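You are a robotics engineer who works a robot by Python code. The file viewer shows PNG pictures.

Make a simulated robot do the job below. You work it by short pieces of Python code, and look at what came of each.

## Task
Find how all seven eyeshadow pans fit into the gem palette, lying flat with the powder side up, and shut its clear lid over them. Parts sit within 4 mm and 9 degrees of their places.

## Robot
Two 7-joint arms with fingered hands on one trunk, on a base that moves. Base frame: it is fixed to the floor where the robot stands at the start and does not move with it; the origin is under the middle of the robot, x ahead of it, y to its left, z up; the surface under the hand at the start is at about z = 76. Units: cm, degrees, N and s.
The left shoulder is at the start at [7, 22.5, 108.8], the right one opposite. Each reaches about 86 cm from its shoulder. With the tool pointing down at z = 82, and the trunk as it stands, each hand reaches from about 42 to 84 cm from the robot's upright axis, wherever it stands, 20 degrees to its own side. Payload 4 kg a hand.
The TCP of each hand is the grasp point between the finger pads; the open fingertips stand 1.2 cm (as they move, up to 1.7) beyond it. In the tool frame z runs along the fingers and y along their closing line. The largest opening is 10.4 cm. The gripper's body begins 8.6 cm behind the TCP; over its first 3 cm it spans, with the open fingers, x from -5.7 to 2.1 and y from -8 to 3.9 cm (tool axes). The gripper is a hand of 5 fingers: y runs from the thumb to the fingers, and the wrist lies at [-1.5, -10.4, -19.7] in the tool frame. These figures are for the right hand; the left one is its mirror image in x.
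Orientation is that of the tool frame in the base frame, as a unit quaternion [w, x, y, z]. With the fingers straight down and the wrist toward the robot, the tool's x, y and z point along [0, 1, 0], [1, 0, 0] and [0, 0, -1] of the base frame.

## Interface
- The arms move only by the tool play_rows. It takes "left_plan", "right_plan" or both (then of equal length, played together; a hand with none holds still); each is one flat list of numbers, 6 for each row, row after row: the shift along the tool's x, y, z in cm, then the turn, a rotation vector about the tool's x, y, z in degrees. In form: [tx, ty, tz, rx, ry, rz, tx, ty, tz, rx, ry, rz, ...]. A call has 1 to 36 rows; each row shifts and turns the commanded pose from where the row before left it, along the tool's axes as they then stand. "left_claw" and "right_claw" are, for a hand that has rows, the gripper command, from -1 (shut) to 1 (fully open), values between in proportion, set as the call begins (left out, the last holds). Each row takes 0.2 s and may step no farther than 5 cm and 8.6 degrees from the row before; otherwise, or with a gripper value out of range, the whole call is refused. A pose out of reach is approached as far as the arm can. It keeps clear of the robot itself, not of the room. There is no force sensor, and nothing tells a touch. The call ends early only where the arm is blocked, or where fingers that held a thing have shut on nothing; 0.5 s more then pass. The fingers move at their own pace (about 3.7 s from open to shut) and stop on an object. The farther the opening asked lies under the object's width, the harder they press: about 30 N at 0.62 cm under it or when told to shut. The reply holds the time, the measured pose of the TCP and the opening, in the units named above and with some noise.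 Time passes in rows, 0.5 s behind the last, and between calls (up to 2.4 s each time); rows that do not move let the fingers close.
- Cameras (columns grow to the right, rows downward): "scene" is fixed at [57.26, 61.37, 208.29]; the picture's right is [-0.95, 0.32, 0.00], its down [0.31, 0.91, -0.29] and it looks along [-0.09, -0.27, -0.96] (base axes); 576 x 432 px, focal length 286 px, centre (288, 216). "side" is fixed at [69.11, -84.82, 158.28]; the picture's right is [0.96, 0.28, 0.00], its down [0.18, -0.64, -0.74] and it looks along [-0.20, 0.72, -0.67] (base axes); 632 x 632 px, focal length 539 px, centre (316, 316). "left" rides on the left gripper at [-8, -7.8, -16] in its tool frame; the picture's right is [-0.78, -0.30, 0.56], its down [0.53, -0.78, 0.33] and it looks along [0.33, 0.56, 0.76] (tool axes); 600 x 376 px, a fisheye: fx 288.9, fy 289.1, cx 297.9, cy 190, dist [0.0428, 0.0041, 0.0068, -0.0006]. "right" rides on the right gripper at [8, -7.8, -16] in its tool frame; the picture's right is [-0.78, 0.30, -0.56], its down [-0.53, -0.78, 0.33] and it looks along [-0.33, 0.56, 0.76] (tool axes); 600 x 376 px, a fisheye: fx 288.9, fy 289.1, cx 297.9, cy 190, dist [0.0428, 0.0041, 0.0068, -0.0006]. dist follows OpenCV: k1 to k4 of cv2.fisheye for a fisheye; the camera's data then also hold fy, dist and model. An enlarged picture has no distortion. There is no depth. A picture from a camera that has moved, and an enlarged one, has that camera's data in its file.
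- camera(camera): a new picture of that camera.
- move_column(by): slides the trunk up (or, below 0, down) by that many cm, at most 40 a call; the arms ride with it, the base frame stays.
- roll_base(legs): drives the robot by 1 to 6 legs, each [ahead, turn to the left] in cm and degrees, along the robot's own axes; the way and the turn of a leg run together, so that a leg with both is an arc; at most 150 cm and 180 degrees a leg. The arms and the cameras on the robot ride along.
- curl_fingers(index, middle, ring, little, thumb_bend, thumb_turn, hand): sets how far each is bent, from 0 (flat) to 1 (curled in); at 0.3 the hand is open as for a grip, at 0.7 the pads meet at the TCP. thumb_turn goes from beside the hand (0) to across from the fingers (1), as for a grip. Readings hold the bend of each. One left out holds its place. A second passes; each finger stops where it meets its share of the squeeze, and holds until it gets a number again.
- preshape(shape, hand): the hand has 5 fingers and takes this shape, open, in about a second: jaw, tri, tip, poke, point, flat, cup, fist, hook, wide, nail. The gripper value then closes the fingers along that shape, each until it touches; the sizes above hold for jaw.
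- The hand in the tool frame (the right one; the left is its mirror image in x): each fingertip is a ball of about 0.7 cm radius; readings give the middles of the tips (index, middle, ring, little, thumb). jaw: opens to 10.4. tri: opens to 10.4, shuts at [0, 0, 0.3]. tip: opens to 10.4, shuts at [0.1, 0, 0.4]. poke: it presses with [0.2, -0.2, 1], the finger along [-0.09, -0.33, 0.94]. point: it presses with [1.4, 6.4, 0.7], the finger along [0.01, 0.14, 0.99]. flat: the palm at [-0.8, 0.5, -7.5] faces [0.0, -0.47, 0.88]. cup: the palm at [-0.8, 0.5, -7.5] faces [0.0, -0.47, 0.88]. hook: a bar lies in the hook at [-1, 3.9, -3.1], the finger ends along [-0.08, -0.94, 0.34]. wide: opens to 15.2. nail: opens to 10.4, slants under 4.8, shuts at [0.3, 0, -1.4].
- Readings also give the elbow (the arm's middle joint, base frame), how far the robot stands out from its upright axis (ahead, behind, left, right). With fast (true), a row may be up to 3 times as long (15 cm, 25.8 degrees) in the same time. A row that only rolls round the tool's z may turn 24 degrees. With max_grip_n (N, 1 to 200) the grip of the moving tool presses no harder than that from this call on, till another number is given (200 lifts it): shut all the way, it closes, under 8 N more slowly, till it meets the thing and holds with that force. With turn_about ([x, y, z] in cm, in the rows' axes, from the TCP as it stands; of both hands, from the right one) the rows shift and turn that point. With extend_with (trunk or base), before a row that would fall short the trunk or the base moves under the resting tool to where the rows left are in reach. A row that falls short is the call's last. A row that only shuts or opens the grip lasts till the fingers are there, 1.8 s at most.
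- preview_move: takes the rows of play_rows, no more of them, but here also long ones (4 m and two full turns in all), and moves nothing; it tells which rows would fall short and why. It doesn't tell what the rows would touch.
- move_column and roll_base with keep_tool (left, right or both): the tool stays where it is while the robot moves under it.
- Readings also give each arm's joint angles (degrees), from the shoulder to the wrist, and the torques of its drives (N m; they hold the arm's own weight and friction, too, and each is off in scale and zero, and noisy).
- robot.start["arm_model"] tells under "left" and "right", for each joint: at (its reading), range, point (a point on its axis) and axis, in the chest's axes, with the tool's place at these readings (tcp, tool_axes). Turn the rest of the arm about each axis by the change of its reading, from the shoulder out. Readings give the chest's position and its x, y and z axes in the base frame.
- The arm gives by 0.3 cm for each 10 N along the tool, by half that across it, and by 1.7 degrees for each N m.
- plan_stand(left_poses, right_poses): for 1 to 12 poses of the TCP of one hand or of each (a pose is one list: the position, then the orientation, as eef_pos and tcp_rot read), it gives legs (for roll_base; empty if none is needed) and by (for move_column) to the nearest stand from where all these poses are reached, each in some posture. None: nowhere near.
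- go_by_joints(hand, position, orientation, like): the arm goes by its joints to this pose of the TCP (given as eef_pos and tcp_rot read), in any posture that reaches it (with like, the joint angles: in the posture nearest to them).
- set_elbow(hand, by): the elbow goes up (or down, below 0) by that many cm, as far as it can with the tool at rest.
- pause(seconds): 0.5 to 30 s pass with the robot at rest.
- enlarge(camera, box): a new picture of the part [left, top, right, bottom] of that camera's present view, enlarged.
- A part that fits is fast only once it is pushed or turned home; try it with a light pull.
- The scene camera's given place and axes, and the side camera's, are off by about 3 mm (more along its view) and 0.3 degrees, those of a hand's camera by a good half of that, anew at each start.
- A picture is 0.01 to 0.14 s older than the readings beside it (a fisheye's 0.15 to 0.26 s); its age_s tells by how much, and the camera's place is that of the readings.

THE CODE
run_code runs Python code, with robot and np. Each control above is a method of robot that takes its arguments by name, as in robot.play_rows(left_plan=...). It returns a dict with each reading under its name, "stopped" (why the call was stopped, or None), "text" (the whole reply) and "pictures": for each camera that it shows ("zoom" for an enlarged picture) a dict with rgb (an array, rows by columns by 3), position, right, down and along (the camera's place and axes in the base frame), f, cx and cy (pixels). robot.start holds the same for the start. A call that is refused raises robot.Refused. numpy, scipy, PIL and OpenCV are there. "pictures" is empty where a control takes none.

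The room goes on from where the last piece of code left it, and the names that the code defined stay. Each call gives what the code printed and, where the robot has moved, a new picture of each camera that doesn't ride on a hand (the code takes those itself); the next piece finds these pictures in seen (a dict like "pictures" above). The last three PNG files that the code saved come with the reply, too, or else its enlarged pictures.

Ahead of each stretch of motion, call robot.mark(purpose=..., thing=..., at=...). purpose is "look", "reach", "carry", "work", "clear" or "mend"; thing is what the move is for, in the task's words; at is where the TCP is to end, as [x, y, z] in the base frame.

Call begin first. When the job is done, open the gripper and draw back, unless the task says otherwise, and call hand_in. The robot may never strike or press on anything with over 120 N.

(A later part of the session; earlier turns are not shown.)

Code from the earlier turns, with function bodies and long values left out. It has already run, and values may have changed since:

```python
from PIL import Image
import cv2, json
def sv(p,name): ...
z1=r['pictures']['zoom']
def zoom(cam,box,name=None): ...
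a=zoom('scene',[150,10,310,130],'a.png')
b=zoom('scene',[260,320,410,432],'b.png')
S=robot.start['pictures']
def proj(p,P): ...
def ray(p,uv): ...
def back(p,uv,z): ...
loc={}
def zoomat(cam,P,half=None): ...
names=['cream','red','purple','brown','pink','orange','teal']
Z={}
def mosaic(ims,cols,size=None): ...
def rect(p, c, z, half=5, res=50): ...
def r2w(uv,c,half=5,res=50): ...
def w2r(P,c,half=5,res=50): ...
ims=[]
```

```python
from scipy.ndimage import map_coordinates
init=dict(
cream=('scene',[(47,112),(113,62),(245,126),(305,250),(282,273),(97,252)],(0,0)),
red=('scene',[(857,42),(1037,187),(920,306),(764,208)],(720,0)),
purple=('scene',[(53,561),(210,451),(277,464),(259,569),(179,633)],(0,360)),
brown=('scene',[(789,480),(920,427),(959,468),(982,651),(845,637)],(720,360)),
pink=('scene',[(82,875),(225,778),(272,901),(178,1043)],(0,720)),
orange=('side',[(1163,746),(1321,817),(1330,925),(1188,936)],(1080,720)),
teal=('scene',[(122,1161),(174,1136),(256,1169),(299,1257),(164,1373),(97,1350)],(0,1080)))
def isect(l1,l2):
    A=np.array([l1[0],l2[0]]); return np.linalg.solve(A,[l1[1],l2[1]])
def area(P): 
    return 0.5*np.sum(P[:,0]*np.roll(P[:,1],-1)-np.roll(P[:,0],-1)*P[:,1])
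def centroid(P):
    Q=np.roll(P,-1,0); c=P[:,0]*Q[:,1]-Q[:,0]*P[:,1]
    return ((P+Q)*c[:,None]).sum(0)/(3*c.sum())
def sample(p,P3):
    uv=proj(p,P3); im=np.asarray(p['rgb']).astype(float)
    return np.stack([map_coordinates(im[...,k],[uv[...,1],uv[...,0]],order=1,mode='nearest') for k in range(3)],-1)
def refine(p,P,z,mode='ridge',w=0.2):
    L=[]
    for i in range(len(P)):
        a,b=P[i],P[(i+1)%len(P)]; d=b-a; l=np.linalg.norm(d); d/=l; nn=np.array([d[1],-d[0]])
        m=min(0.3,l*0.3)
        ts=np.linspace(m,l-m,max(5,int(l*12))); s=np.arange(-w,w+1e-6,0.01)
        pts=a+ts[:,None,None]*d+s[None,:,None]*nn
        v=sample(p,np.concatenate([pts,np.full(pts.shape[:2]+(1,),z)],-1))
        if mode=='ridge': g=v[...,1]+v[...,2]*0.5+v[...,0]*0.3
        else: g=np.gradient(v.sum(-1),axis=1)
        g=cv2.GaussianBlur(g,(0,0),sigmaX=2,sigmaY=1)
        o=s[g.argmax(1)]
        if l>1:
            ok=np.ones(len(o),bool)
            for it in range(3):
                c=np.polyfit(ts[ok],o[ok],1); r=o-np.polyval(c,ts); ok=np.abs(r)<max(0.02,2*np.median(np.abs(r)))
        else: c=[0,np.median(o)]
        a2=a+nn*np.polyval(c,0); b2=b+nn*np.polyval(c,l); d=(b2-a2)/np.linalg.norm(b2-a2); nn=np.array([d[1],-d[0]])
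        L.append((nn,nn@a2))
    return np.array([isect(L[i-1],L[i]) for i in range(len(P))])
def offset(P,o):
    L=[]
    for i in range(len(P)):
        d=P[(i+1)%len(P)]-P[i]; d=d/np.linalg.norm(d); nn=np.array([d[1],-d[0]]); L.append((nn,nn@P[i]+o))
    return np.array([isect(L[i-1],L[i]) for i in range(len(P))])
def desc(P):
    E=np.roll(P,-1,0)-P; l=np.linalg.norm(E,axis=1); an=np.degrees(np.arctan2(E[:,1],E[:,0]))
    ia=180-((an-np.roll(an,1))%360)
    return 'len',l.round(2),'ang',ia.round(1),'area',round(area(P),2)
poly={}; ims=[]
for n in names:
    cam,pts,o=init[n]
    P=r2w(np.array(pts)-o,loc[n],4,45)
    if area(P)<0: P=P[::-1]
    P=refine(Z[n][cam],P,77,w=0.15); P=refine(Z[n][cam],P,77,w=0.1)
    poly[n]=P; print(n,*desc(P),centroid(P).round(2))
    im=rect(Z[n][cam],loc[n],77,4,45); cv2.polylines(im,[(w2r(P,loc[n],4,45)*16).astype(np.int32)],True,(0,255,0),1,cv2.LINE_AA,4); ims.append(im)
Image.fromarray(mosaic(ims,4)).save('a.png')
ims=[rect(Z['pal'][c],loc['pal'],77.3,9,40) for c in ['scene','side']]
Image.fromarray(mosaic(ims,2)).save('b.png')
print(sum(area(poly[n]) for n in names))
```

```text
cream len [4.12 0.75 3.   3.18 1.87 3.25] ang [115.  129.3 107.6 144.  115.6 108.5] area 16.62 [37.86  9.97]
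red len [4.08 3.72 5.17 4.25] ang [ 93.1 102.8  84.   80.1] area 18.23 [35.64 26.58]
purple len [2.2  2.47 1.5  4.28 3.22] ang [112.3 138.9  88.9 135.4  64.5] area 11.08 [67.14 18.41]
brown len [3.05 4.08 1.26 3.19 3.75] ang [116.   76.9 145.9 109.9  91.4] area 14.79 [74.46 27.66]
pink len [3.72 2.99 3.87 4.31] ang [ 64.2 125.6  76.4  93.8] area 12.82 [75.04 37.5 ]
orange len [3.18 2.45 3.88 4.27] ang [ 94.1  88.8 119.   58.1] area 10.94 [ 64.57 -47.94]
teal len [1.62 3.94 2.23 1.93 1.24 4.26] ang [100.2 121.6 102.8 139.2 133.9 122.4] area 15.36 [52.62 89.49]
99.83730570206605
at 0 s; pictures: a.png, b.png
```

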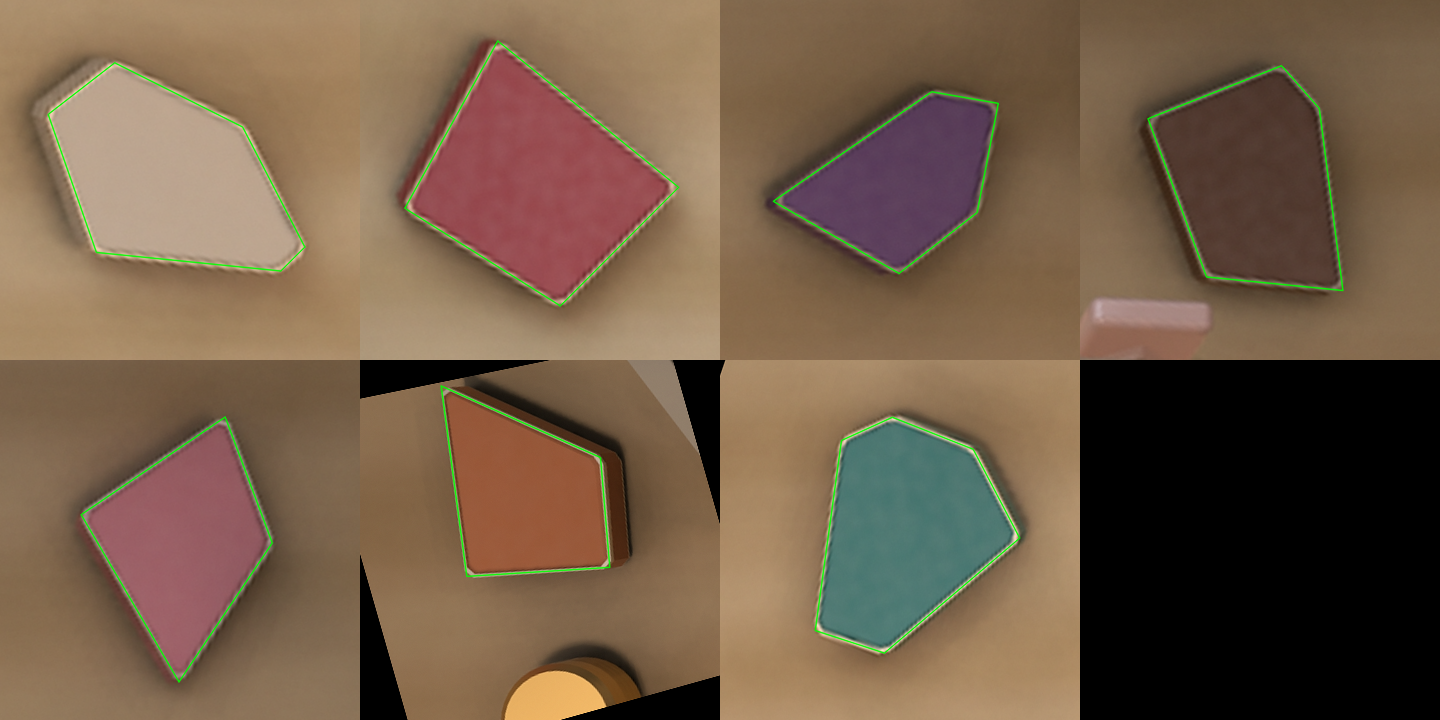

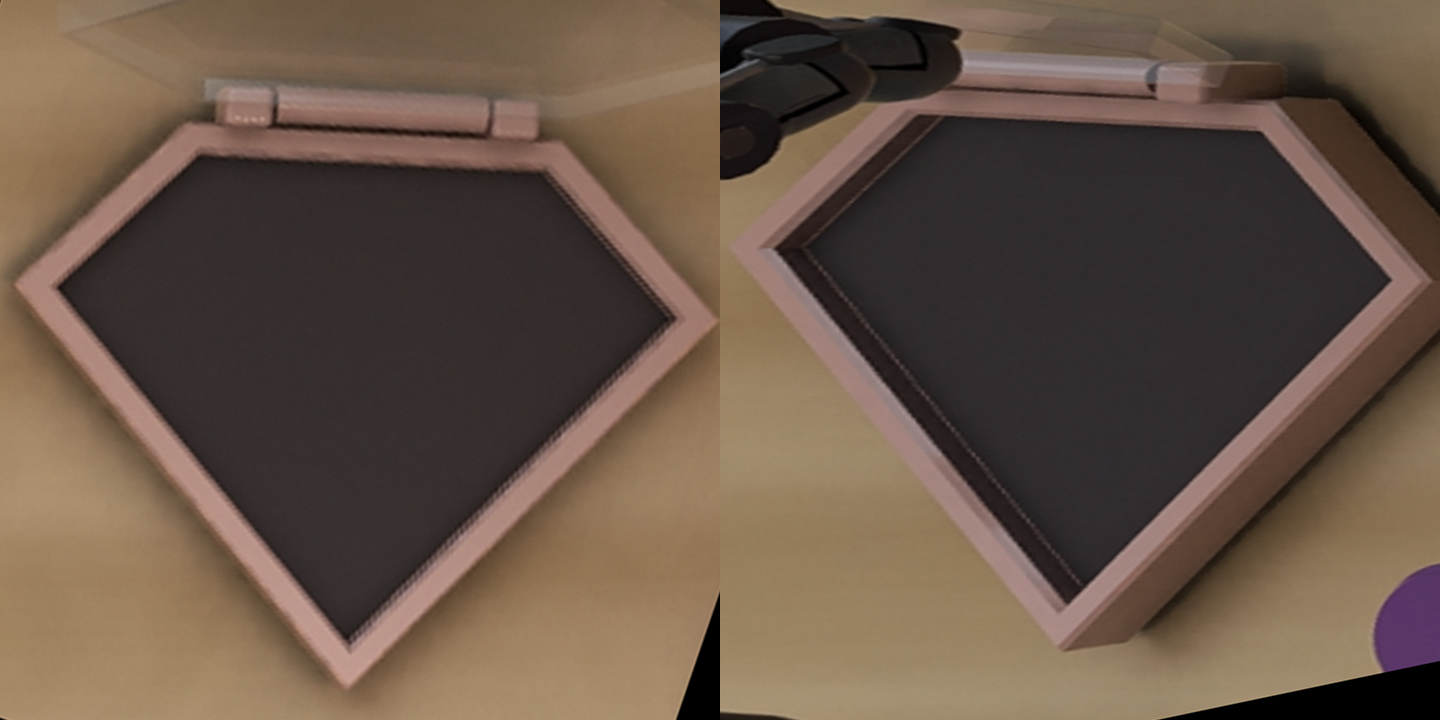

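```python
W=r2w(np.array([(57,287),(197,155),(547,172),(676,319),(349,645)]),loc['pal'],9,40)
if area(W)<0: W=W[::-1]
W=refine(Z['pal']['scene'],W,77.3,'edge',0.2); print(W.round(2),*desc(W))
Ws=r2w(np.array([(775,248),(918,113),(1262,131),(1391,280),(1068,605)])-[720,0],loc['pal'],9,40)
if area(Ws)<0: Ws=Ws[::-1]
Ws=refine(Z['pal']['side'],Ws,77.3,'edge',0.15); print(Ws.round(2),*desc(Ws))
def rot2(a): c,s=np.cos(a),np.sin(a); return np.array([[c,-s],[s,c]])
def inter(P,Q):
    return cv2.intersectConvexConvex((P-W[0]).astype(np.float32),(Q-W[0]).astype(np.float32))[0]
def clip_area(P,Q):
    out=list(P)
    for i in range(len(Q)):
        a,b=Q[i],Q[(i+1)%len(Q)]; d=b-a; inp=out; out=[]
        if not inp: return 0
        s=[d[0]*(p[1]-a[1])-d[1]*(p[0]-a[0]) for p in inp]
        for j in range(len(inp)):
            k=(j+1)%len(inp)
            if s[j]>=0: out.append(inp[j])
            if s[j]*s[k]<0: out.append(inp[j]+(inp[k]-inp[j])*s[j]/(s[j]-s[k]))
    return area(np.array(out)) if len(out)>2 else 0
G={n:offset(poly[n],0.06) for n in names}
def cands(n,placed):
    P=G[n]; T=[(W[i],W[(i+1)%5]) for i in range(5)]
    for m,Q in placed.items(): T+=[(Q[(i+1)%len(Q)],Q[i]) for i in range(len(Q))]
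    for a,b in T:
        for j in range(len(P)):
            p,q=P[j],P[(j+1)%len(P)]
            R=rot2(np.arctan2(*(b-a)[::-1])-np.arctan2(*(q-p)[::-1]))
            yield (P-p)@R.T+a
            yield (P-q)@R.T+b
import time
def edges_pts(P):
    return np.concatenate([np.linspace(P[i],P[(i+1)%len(P)],max(2,int(np.linalg.norm(P[(i+1)%len(P)]-P[i])*5)),endpoint=False) for i in range(len(P))])
def sd(Q,pts):
    E=np.roll(Q,-1,0)-Q; N=np.stack([E[:,1],-E[:,0]],1); N/=np.linalg.norm(N,axis=1)[:,None]
    return (pts@N.T-(N*Q).sum(1)).max(1)
# fill in order: always cover the first uncovered grid point
gx,gy=np.meshgrid(np.arange(50,66,0.2),np.arange(25,43,0.2),indexing='ij'); GP=np.stack([gx.ravel(),gy.ravel()],1); GP=GP[sd(W,GP)<-0.55]
sols=[]; t0=time.time()
beam=[(0,{})]
for depth in range(7):
    nb=[]; seenk=set()
    for cost,pl in beam:
        free=GP
        for Q in pl.values(): free=free[sd(Q,free)>0.55]
        if len(free)==0: continue
        tgt=free[:1]
        for n in names:
            if n in pl: continue
            for C in cands(n,pl):
                if sd(C,tgt)[0]>0: continue
                if sd(W,C).max()>0.4: continue
                c=area(C)-clip_area(C,W)
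                for Q in pl.values():
                    c+=clip_area(C,Q)
                    if c>0.9: break
                if c>0.9: continue
                nb.append((cost+c,{**pl,n:C}))
    nb.sort(key=lambda x:x[0]); beam=[]
    for c,pl in nb:
        if any(set(pl)==set(p2) and all(np.abs(pl[k]-p2[k]).max()<0.4 for k in pl) for _,p2 in beam): continue
        beam.append((c,pl))
        if len(beam)>=400: break
    print(depth,len(nb),len(beam),time.time()-t0)
col=dict(cream=(220,200,170),red=(180,60,80),purple=(100,60,130),brown=(90,60,50),pink=(220,130,150),orange=(220,110,50),teal=(60,140,130))
ims=[]
for c,pl in beam[:6]:
    print(c); im=np.zeros((450,450,3),np.uint8)
    for n,P in pl.items(): cv2.fillPoly(im,[w2r(P,loc['pal'],9,25).astype(np.int32)],col[n])
    cv2.polylines(im,[w2r(W,loc['pal'],9,25).astype(np.int32)],True,(255,255,255)); ims.append(im)
if ims: Image.fromarray(mosaic(ims,3)).save('a.png')
```

```text
[[51.88 34.48]
 [60.08 26.28]
 [63.75 29.5 ]
 [64.17 38.26]
 [60.86 41.83]] len [11.59  4.89  8.77  4.87 11.6 ] ang [ 84.3  93.7 134.1 134.3  93.6] area 109.46
[[52.9  34.54]
 [61.04 26.42]
 [64.77 29.7 ]
 [65.2  38.28]
 [61.83 41.88]] len [11.51  4.96  8.59  4.93 11.56] ang [ 84.3  93.7 134.3 134.   93.7] area 108.85
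0 19 18 0.01041269302368164
1 94 77 0.288252592086792
2 973 400 1.7960543632507324
3 1298 400 10.290376901626587
4 1042 400 18.857533931732178
5 218 164 26.633732318878174
6 8 1 28.840759754180908
0.07799178160189513
at 0 s; pictures: a.png
```

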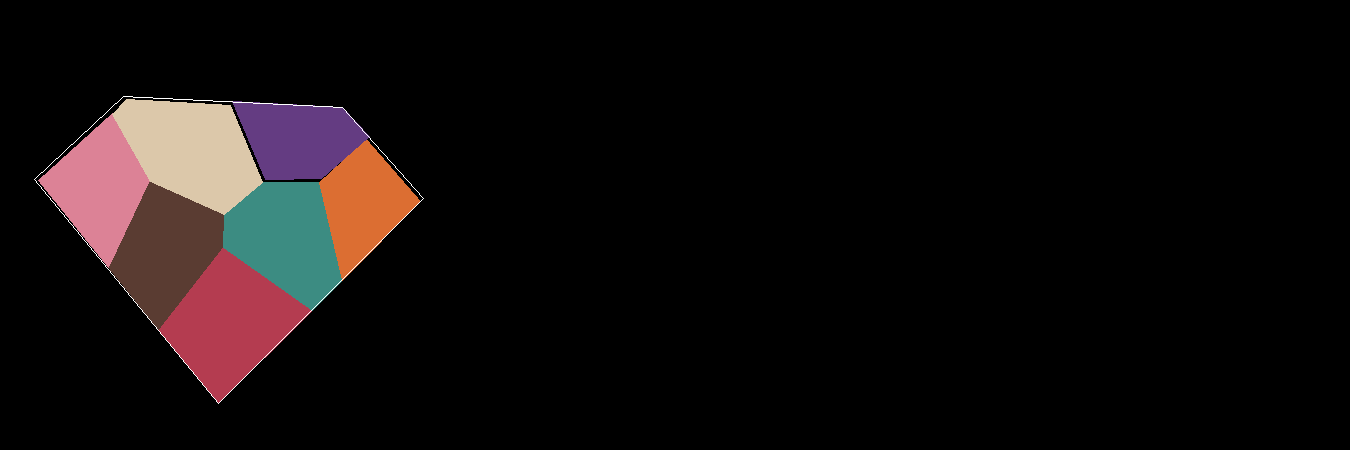

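```python
from scipy.optimize import least_squares
from scipy.spatial.transform import Rotation as Rot
sol=beam[0][1]
shape={n:poly[n]-centroid(poly[n]) for n in names}   # ridge polygons, orientation as they lie
def fit2(A,B):
    a,b=A.mean(0),B.mean(0); H=(A-a).T@(B-b); th=np.arctan2(H[0,1]-H[1,0],H[0,0]+H[1,1]); return np.r_[b-rot2(th)@a,th]
def put(n,x): return shape[n]@rot2(x[2]).T+x[:2]
x0={n:fit2(offset(shape[n],0.06),sol[n]) for n in names}
pairs=[]
for n in names:
    P=sol[n]
    for i in range(len(P)):
        a,b=P[i],P[(i+1)%len(P)]; m=(a+b)/2; d=(b-a)/np.linalg.norm(b-a); q=(m+0.35*np.array([d[1],-d[0]]))[None]
        if sd(W,q)[0]>0:
            E=np.roll(W,-1,0)-W; j=np.argmax(E@d/np.linalg.norm(E,axis=1)); pairs.append((n,i,'W',j))
        else:
            k=min([k for k in names if k!=n],key=lambda k:sd(sol[k],q)[0]); E=np.roll(sol[k],-1,0)-sol[k]; j=np.argmin(E@d/np.linalg.norm(E,axis=1)); pairs.append((n,i,k,j))
def gaps(X,W=W):
    out=[]
    for n,i,k,j in pairs:
        P=put(n,X[n]); Q=W if k=='W' else put(k,X[k]); a,b=Q[j],Q[(j+1)%len(Q)]; d=(b-a)/np.linalg.norm(b-a); nn=np.array([d[1],-d[0]])*(-1 if k=='W' else 1)
        out.append([(P[i]-a)@nn,(P[(i+1)%len(P)]-a)@nn])
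    return np.array(out)
isW=np.array([p[2]=='W' for p in pairs])
def f(v):
    X={n:v[3*i:3*i+3] for i,n in enumerate(names)}
    return (gaps(X)-np.where(isW,v[-1],v[-2])[:,None]).ravel()
r=least_squares(f,np.r_[np.concatenate([x0[n] for n in names]),0.15,0.1]); print(r.x[-2:],np.abs(r.fun).max(),r.fun.std())
tgt={n:r.x[3*i:3*i+3] for i,n in enumerate(names)}
for n in names: print(n,tgt[n][:2].round(2),np.degrees(tgt[n][2]).round(1))
Image.fromarray(cv2.resize(Z['orange']['side']['rgb'][130:520,210:632],None,fx=3,fy=3,interpolation=cv2.INTER_CUBIC)).save('a.png')
Image.fromarray(cv2.resize(Z['red']['side']['rgb'][200:450,220:540],None,fx=4,fy=4,interpolation=cv2.INTER_CUBIC)).save('b.png')
pz=zoomat('side',[56,34,77],0.4)
Image.fromarray(cv2.resize(pz['rgb'],None,fx=2,fy=2,interpolation=cv2.INTER_CUBIC)).save('c.png')
```

```text
[0.14150153 0.12487682] 0.06935769793146748 0.016476914459265146
cream [62.13 35.61] -177.0
red [55.19 34.01] -95.9
purple [62.47 31.36] -37.4
brown [58.12 36.58] -45.3
pink [60.62 39.29] 9.1
orange [59.96 28.65] 127.2
teal [58.58 31.78] 62.8
at 0 s; pictures: a.png, b.png, c.png
```

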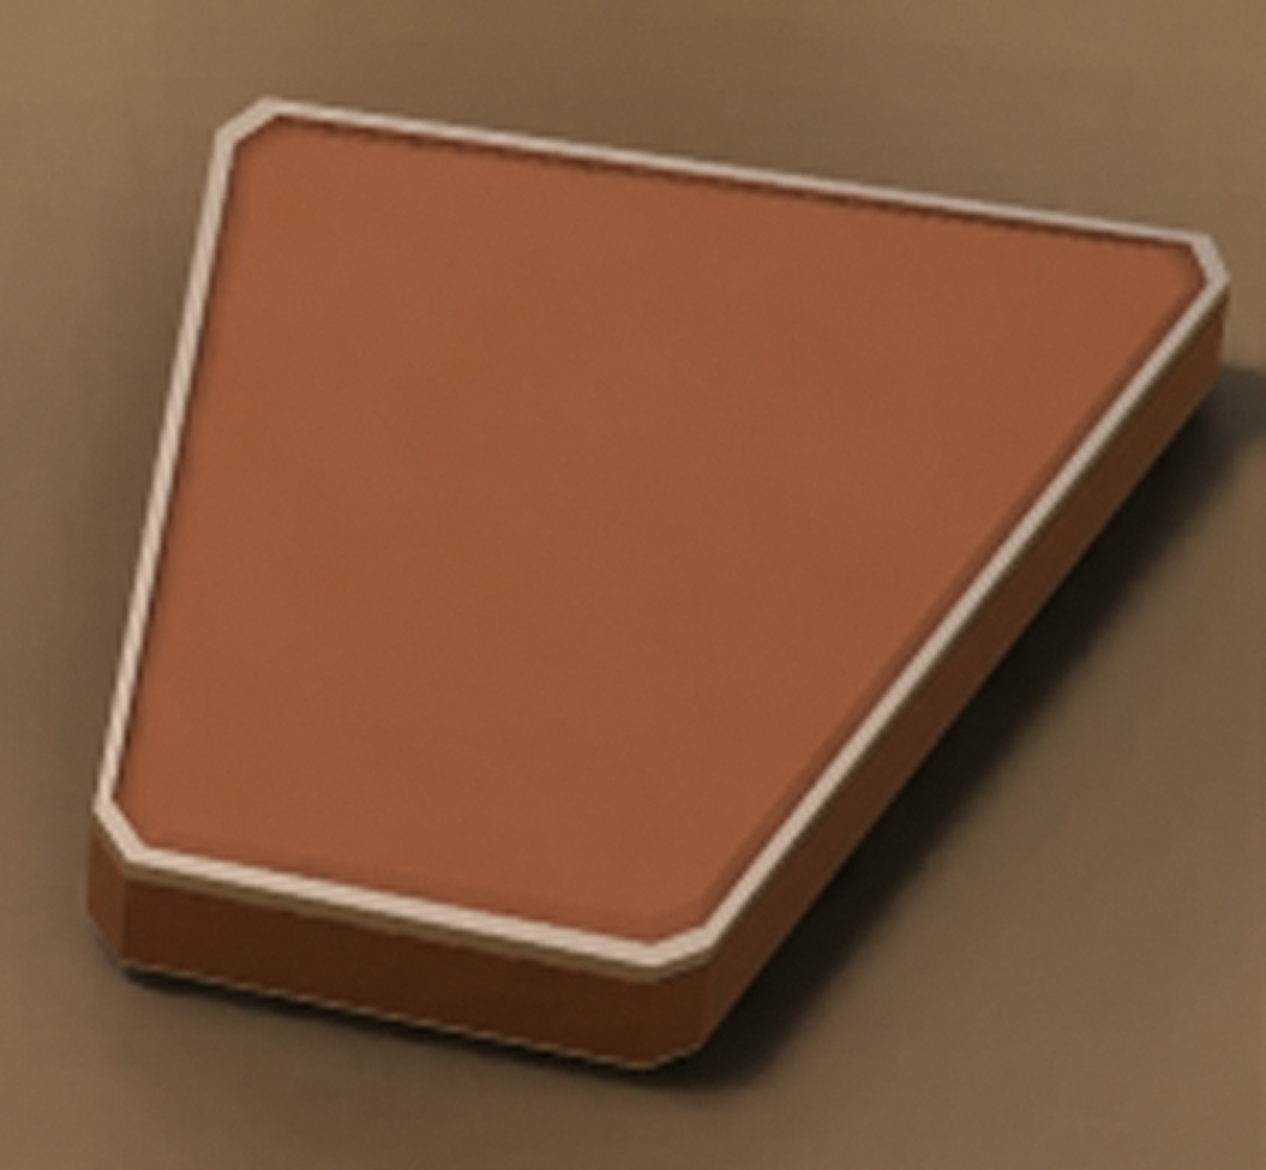

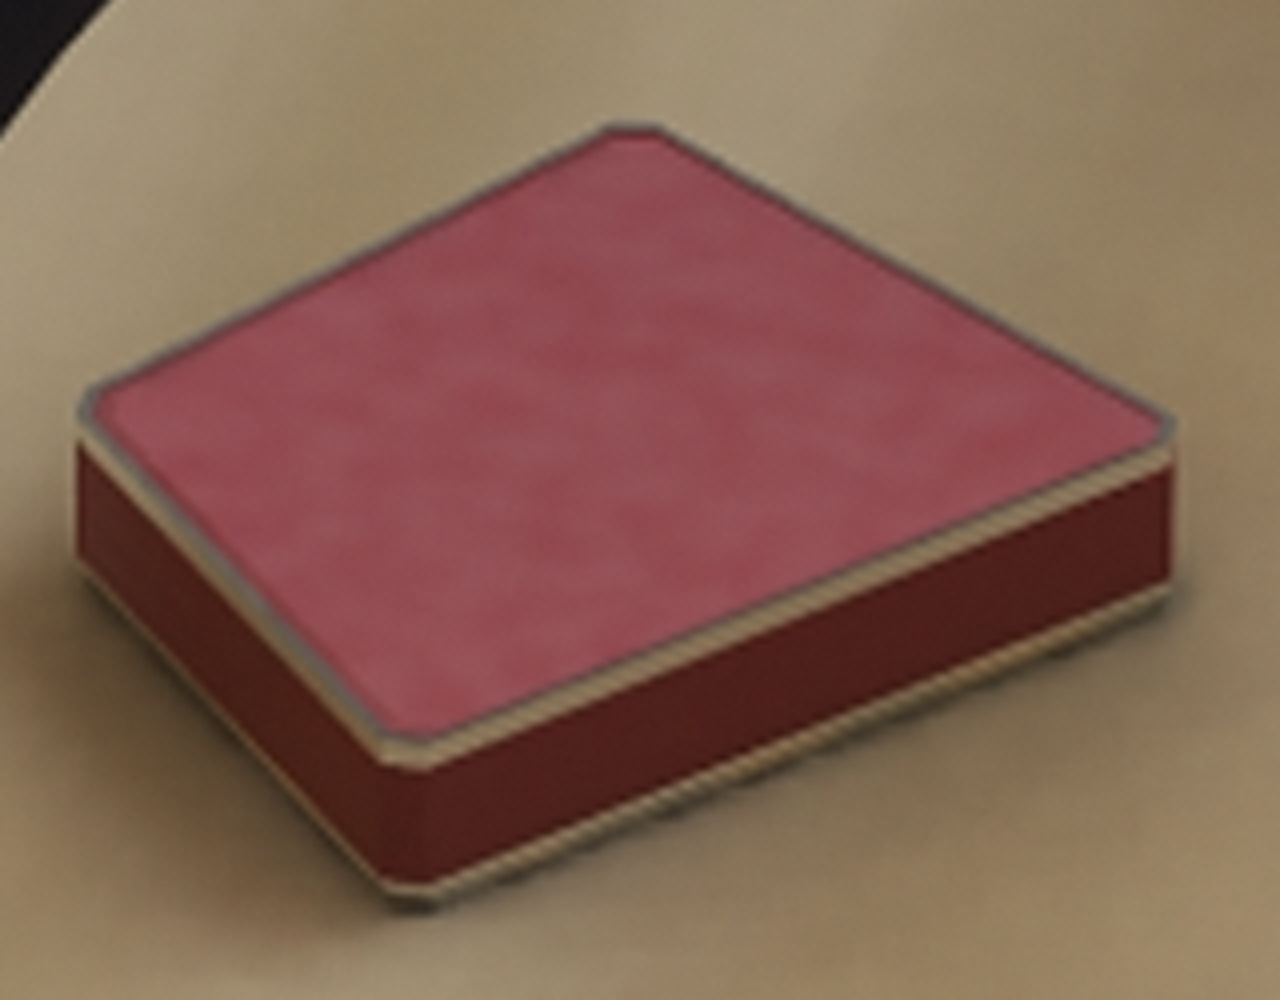

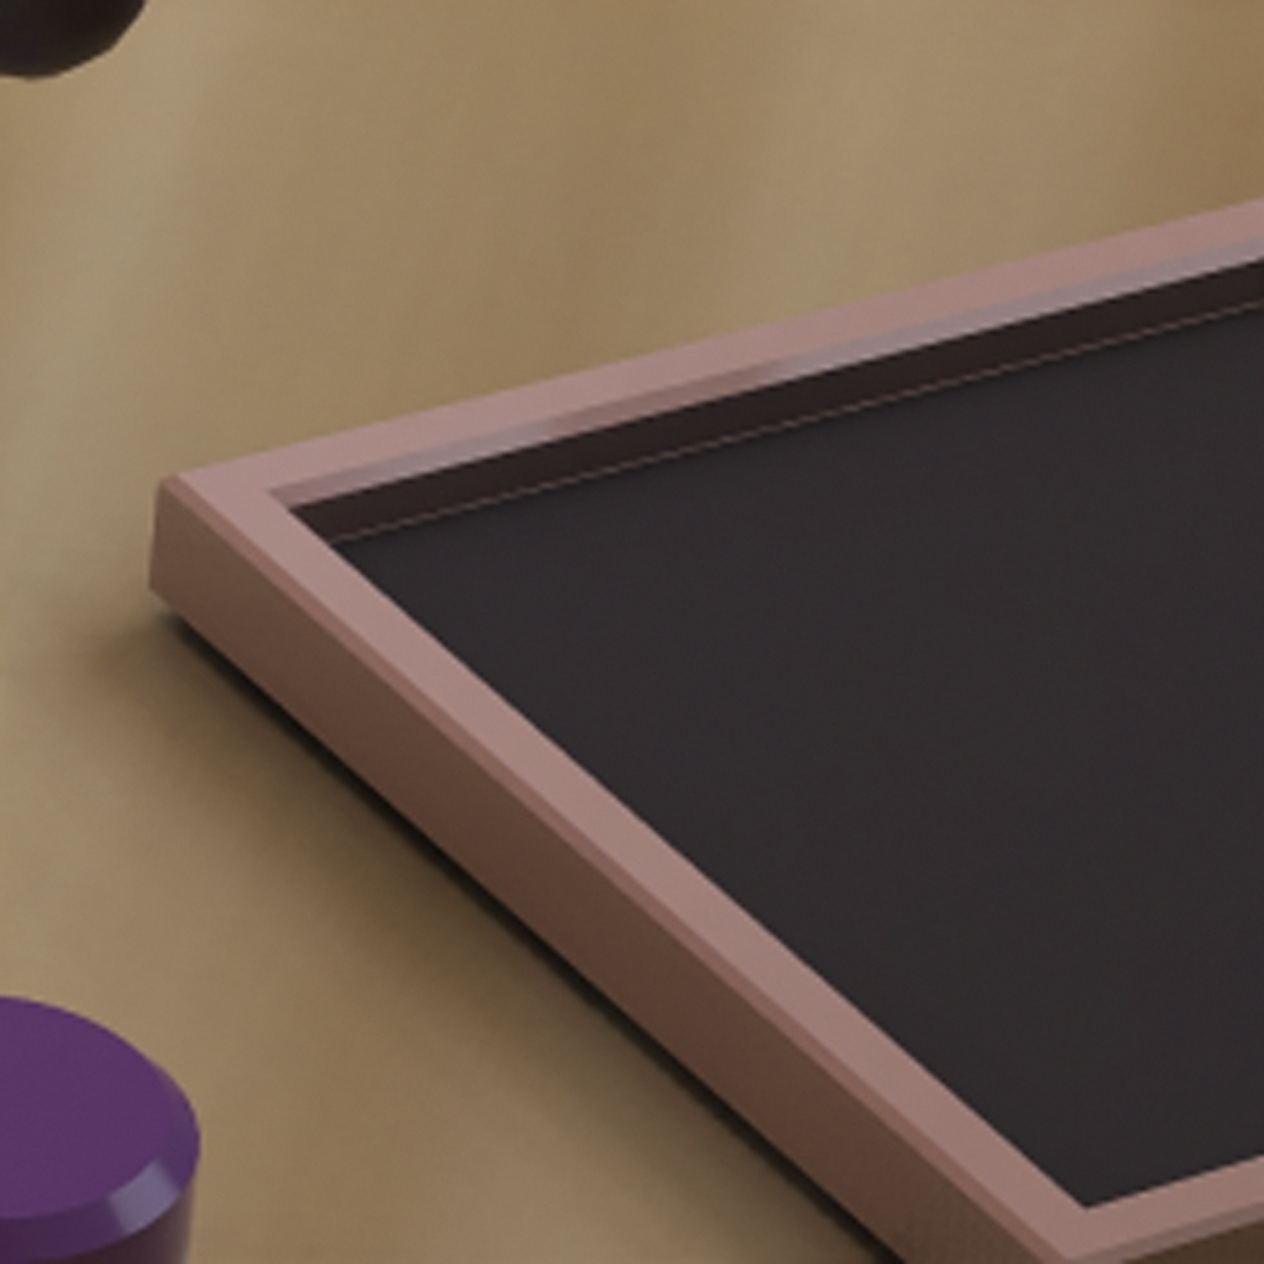

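```python
rl=robot.camera(camera='left'); cl=rl['pictures']['left']; print(rl['text']); print(rl.keys())
for i in range(5):
    q=robot.camera(camera='left')['pictures']['left']; print(q['position'],q['along'],q['right'])
cr=robot.camera(camera='right')['pictures']['right']
Image.fromarray(cv2.resize(np.vstack([cl['rgb'],cr['rgb']]),None,fx=2,fy=2,interpolation=cv2.INTER_CUBIC)).save('a.png')
zr=zoom('right',[0,20,180,220],'b.png'); print({k:v for k,v in zr.items() if k!='rgb'},zr['rgb'].shape)
lz=zoom('side',[390,195,490,295]); Image.fromarray(cv2.resize(lz['rgb'],None,fx=2,fy=2,interpolation=cv2.INTER_CUBIC)).save('c.png')
```

```text
taken
dict_keys(['stopped', 'text', 'taken', 'pictures'])
[ 28.82  38.76 123.63] [ 0.556   0.3342 -0.7611] [-0.2952 -0.7766 -0.5566]
[ 28.82  38.76 123.63] [ 0.556   0.3342 -0.7611] [-0.2952 -0.7766 -0.5566]
[ 28.82  38.76 123.63] [ 0.556   0.3342 -0.7611] [-0.2952 -0.7766 -0.5566]
[ 28.82  38.76 123.63] [ 0.556   0.3342 -0.7611] [-0.2952 -0.7766 -0.5566]
[ 28.82  38.76 123.63] [ 0.556   0.3342 -0.7611] [-0.2952 -0.7766 -0.5566]
{'position': array([ 53.2 ,   9.71, 119.39]), 'right': array([ 0.296 , -0.7761,  0.557 ]), 'down': array([-0.7776, -0.5344, -0.3314]), 'along': array([ 0.5548, -0.3351, -0.7616]), 'f': 456.0, 'cx': 796.0, 'cy': 492.4, 'age_s': 0.182} (600, 600, 3)
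at 0 s; pictures: a.png, b.png, c.png
```

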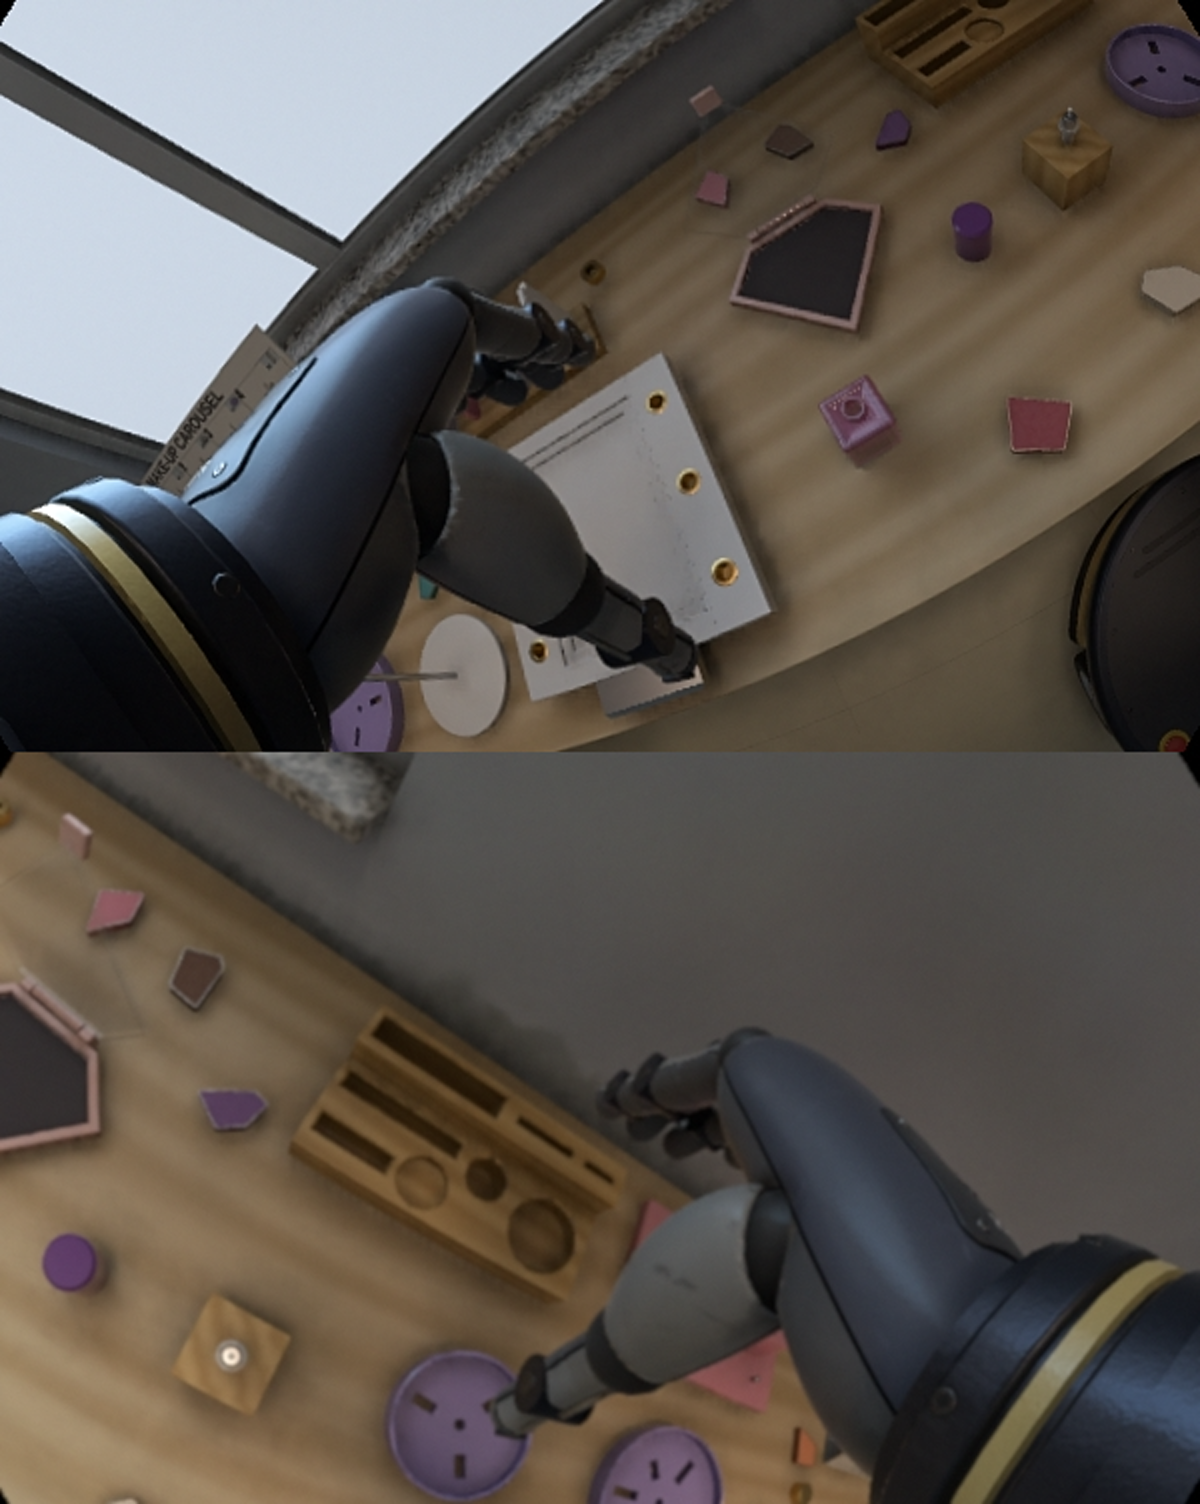

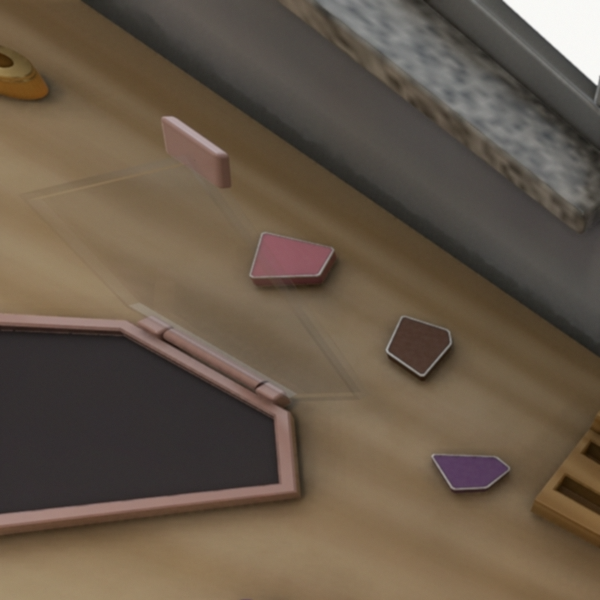

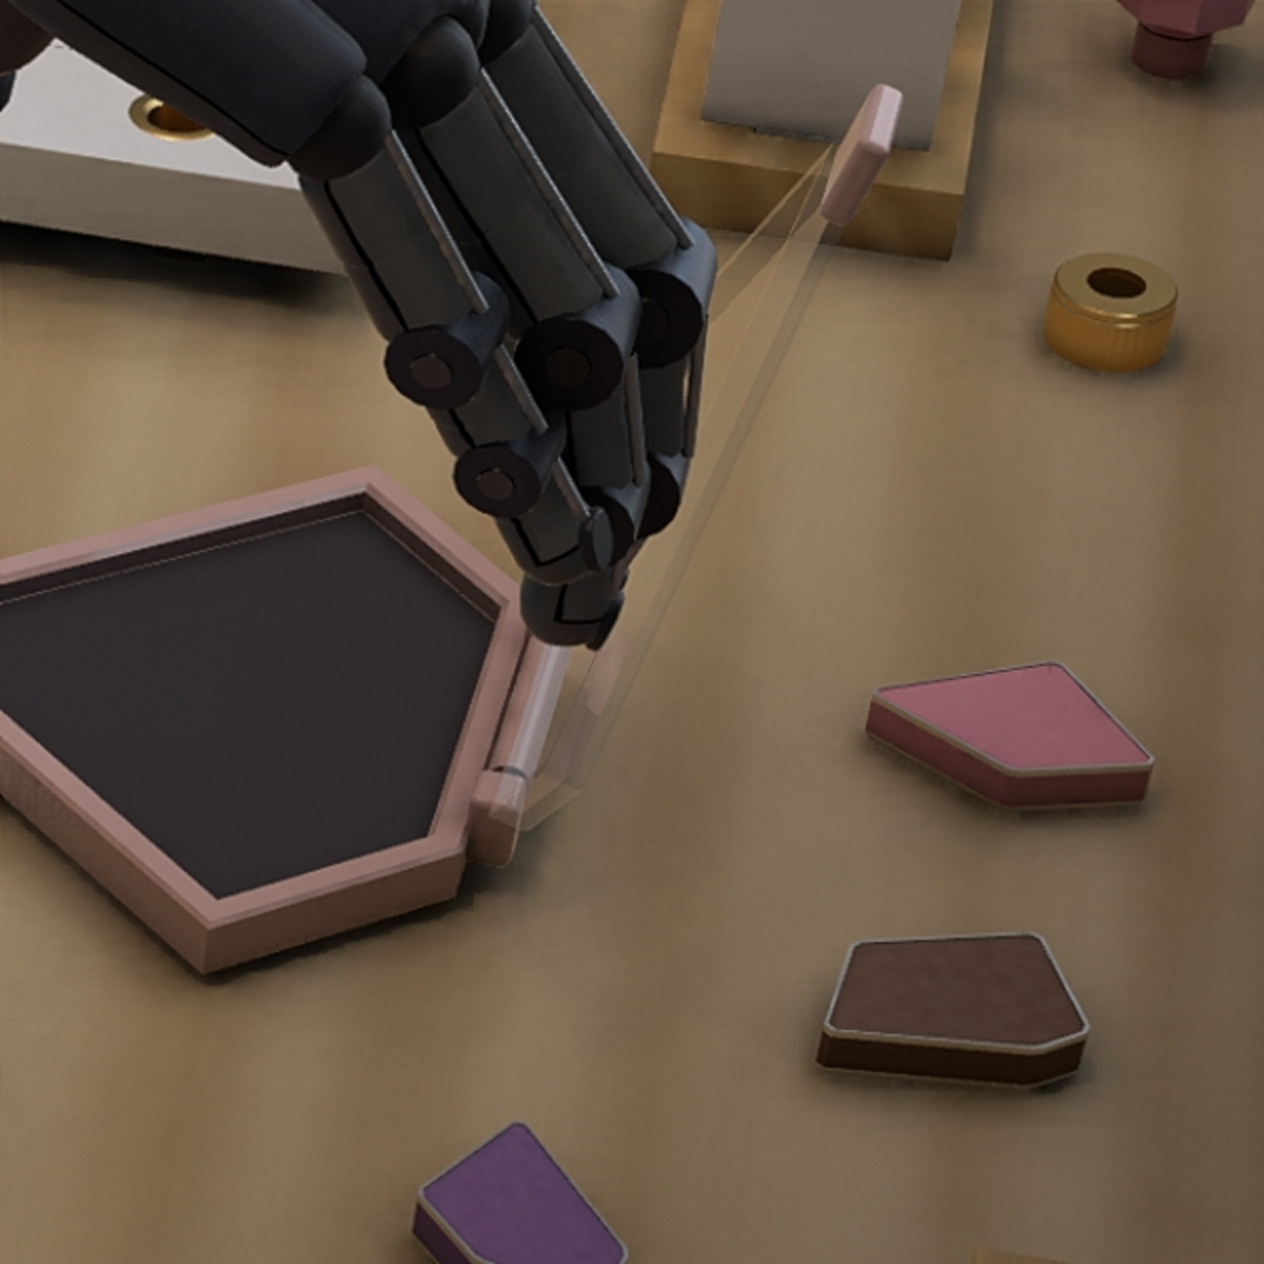

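```python
def q2R(q): return Rot.from_quat([q[1],q[2],q[3],q[0]]).as_matrix()
def R2q(R): q=Rot.from_matrix(R).as_quat(); return [float(q[3]),float(q[0]),float(q[1]),float(q[2])]
def Rz(d): return Rot.from_euler('z',d,degrees=True).as_matrix()
def RV(v): return Rot.from_rotvec(np.radians(v)).as_matrix()
R0=np.array([[0,1,0],[1,0,0],[0,0,-1.]])
def T4(R,t): T=np.eye(4); T[:3,:3]=R; T[:3,3]=t; return T
def app(T,P):
    P=np.asarray(P,float)
    if P.shape[-1]==2: P=np.concatenate([P,np.zeros(P.shape[:-1]+(1,))],-1)
    return P@T[:3,:3].T+T[:3,3]
def flatT(x,z): return T4(Rz(np.degrees(x[2])),[x[0],x[1],z])
CAL={c:np.zeros(6) for c in ['scene','side','left','right']}
def corr(p,c):
    M=np.stack([p['right'],p['down'],p['along']],1); M2=M@RV(c[3:6]); q=dict(p)
    q['position']=p['position']+M@c[:3]; q['right'],q['down'],q['along']=M2.T; return q
def cal(p): return corr(p,CAL[p['cam']])
def shot(cam,P,rad=4.5,full=None):
    if full is None: full=S[cam] if cam in S else robot.camera(camera=cam)['pictures'][cam]
    p=corr(full,CAL[cam]); P=np.asarray(P,float); u,v=proj(p,P); H,Wd=full['rgb'].shape[:2]
    h=rad/np.linalg.norm(P-p['position'])*p['f']; h=max(h,14)
    box=[int(max(0,u-h)),int(max(0,v-h)),int(min(Wd,u+h+1)),int(min(H,v+h+1))]
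    z=zoom(cam,box); z['cam']=cam; return z
def backT(p,uv,T):
    d=ray(p,uv)@T[:3,:3]; o=(p['position']-T[:3,3])@T[:3,:3]
    return (o+(-o[2]/d[...,2])[...,None]*d)[...,:2]
pc={n:np.median(sample(Z[n]['scene'],np.r_[loc[n][:2],77]+np.c_[np.random.uniform(-.6,.6,(200,2)),np.zeros(200)]),0) for n in names}
def feat(v):
    v=np.log(np.asarray(v,float)+8); m=v.mean(-1,keepdims=True); return np.concatenate([(v-m)*2.5,m],-1)
def coarse(p,n,T,rng=1.8,angs=(0,)):
    res=20; g=np.arange(-5.5,5.5,1/res); X,Y=np.meshgrid(g,g,indexing='ij'); XY=np.stack([X,Y],-1)
    v=feat(sample(p,app(T,XY))); c0=np.median(v[np.hypot(X,Y)<0.7],0)
    m=np.exp(-np.sum((v-c0)**2,-1)/2/0.12**2).astype(np.float32); best=None
    k=int(rng*res)
    for a in angs:
        s=sd(shape[n]@rot2(np.radians(a)).T,XY.reshape(-1,2)).reshape(X.shape)
        t=((s<-0.07)*(1.0*(s>-0.5)+0.2)-1.5*((s>=-0.03)&(s<0.25))).astype(np.float32)[k:-k,k:-k]
        r=cv2.matchTemplate(m,t,cv2.TM_CCORR); i,j=np.unravel_index(r.argmax(),r.shape)
        if best is None or r.max()>best[0]: best=(r.max(),(i-k)/res,(j-k)/res,a)
    return T@T4(Rz(best[3]),[best[1],best[2],0])
def lines(P):
    E=np.roll(P,-1,0)-P; N=np.stack([E[:,1],-E[:,0]],1); N/=np.linalg.norm(N,axis=1)[:,None]; return N,(N*P).sum(1)
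def edge_obs(p,n,T,w=0.3):
    P=shape[n]; N,D=lines(P); UV=[]; I=[]
    s=np.arange(-w-0.1,w*0.7,0.01)
    for i in range(len(P)):
        a,b=P[i],P[(i+1)%len(P)]; l=np.linalg.norm(b-a); d=(b-a)/l
        if l<1: continue
        ts=np.linspace(0.45,l-0.45,int(l*8))
        pts=a+ts[:,None,None]*d+s[None,:,None]*N[i]
        v=sum(sample(p,app(T,pts+o*d)) for o in (-.06,-.03,0,.03,.06))/5
        c=np.median(v[:,:8].reshape(-1,3),0); dist=np.linalg.norm(v-c,axis=-1)
        for k in range(len(ts)):
            g=dist[k]
            if g[:6].mean()>12: continue
            j=np.argmax(g>16)
            if j<3: continue
            pk=g[j:j+10].max(); th=pk*0.5; j2=j+np.argmax(g[j:j+10])
            while j2>0 and g[j2-1]>th: j2-=1
            if j2<1: continue
            so=s[j2-1]+0.01*(th-g[j2-1])/(g[j2]-g[j2-1])
            UV.append(proj(p,app(T,a+ts[k]*d+so*N[i]))); I.append(i)
    return np.array(UV),np.array(I)
def eres(p,n,T,ob):
    N,D=lines(shape[n]); q=backT(p,ob[0],T); return (q*N[ob[1]]).sum(1)-D[ob[1]]
def fitflat(p,n,T,rng=1.8,angs=(0,)):
    if rng: T=coarse(p,n,T,rng,angs)
    for w in (0.3,0.2):
        ob=edge_obs(p,n,T,w)
        r=least_squares(lambda v:np.r_[eres(p,n,T@T4(Rz(v[2]),[v[0],v[1],0]),ob)+v[3],(v[3]-0.05)*2],[0,0,0,0.05],loss='cauchy',f_scale=0.02)
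        T=T@T4(Rz(r.x[2]),[r.x[0],r.x[1],0])
    ok=np.abs(r.fun[:-1])<0.06
    return T,(ob[0][ok],ob[1][ok]),(round(r.x[3],3),round(r.fun[:-1][ok].std(),3),int(ok.sum()),len(ok))
def yawof(T): return np.degrees(np.arctan2(T[1,0],T[0,0]))
def draw(p,polys,ob=None,sc=1):
    im=cv2.resize(np.asarray(p['rgb']).astype(np.uint8),None,fx=sc,fy=sc,interpolation=cv2.INTER_CUBIC)
    for P in polys: cv2.polylines(im,[(((proj(p,P)+.5)*sc-.5)*16).astype(np.int32)],True,(0,255,0),1,cv2.LINE_AA,4)
    if ob is not None:
        for u in ob[0]: cv2.circle(im,tuple(int(k) for k in ((u+.5)*sc-.5)*16),16,(255,255,0),-1,cv2.LINE_AA,4)
    return im
ZT=77.1
PT={n:flatT(np.r_[centroid(poly[n]),0],ZT) for n in names}
OBS=[]; ims=[]
for cam,ns in dict(scene=names,side=names,left=['red','purple','brown','pink'],right=['purple','brown','pink','orange']).items():
    for n in ns:
        T=PT[n].copy()
        if cam=='side' and n!='orange': T[0,3]+=1
        if cam=='scene' and n=='orange': T[0,3]-=1
        if cam in('left','right'): T[0,3]+=0.5*(-1 if n=='orange' else 1)
        p=shot(cam,T[:3,3]); T,ob,st=fitflat(p,n,T)
        print(cam,n,T[:2,3].round(2),round(yawof(T),1),st)
        OBS.append(dict(p=p,n=n,ob=ob,key=n+'0',view=cam+'0')); ims.append(draw(p,[app(T,shape[n])],ob))
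Image.fromarray(mosaic(ims,6,(300,300))).save('a.png')
```

```text
scene cream [37.9  10.08] 0.6 (np.float64(0.108), np.float64(0.017), 114, 120)
scene red [35.67 26.61] -0.1 (np.float64(0.067), np.float64(0.01), 109, 136)
scene purple [67.14 18.46] 0.0 (np.float64(0.053), np.float64(0.007), 86, 107)
scene brown [74.45 27.69] 0.1 (np.float64(0.055), np.float64(0.006), 116, 120)
scene pink [75.03 37.58] -0.3 (np.float64(0.088), np.float64(0.016), 87, 116)
scene orange [ 63.54 -48.19] -0.2 (np.float64(0.088), np.float64(0.009), 109, 109)
scene teal [52.64 89.46] -0.0 (np.float64(0.052), np.float64(0.007), 116, 118)
side cream [39.    9.99] -0.2 (np.float64(0.07), np.float64(0.01), 120, 120)
side red [36.79 26.5 ] 0.1 (np.float64(0.107), np.float64(0.009), 136, 136)
side purple [68.14 18.49] -0.1 (np.float64(0.038), np.float64(0.007), 85, 107)
side brown [75.43 27.72] -0.1 (np.float64(0.051), np.float64(0.011), 119, 120)
side pink [76.01 37.48] 0.0 (np.float64(0.09), np.float64(0.018), 97, 116)
side orange [ 64.59 -47.98] -0.1 (np.float64(0.031), np.float64(0.002), 109, 109)
side teal [53.67 89.08] 0.0 (np.float64(0.095), np.float64(0.018), 112, 118)
left red [36.38 26.76] 0.2 (np.float64(0.054), np.float64(0.012), 136, 136)
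left purple [67.59 18.84] 0.1 (np.float64(0.096), np.float64(0.018), 99, 107)
left brown [74.84 28.  ] 0.3 (np.float64(0.054), np.float64(0.004), 115, 120)
left pink [75.3  37.77] 0.5 (np.float64(0.073), np.float64(0.02), 101, 116)
right purple [67.38 18.74] 0.0 (np.float64(0.045), np.float64(0.005), 107, 107)
right brown [74.62 27.96] 0.3 (np.float64(0.051), np.float64(0.004), 120, 120)
right pink [75.13 37.77] -0.4 (np.float64(0.052), np.float64(0.016), 116, 116)
right orange [ 64.02 -47.41] -0.1 (np.float64(0.102), np.float64(0.007), 109, 109)
at 0 s; pictures: a.png
```

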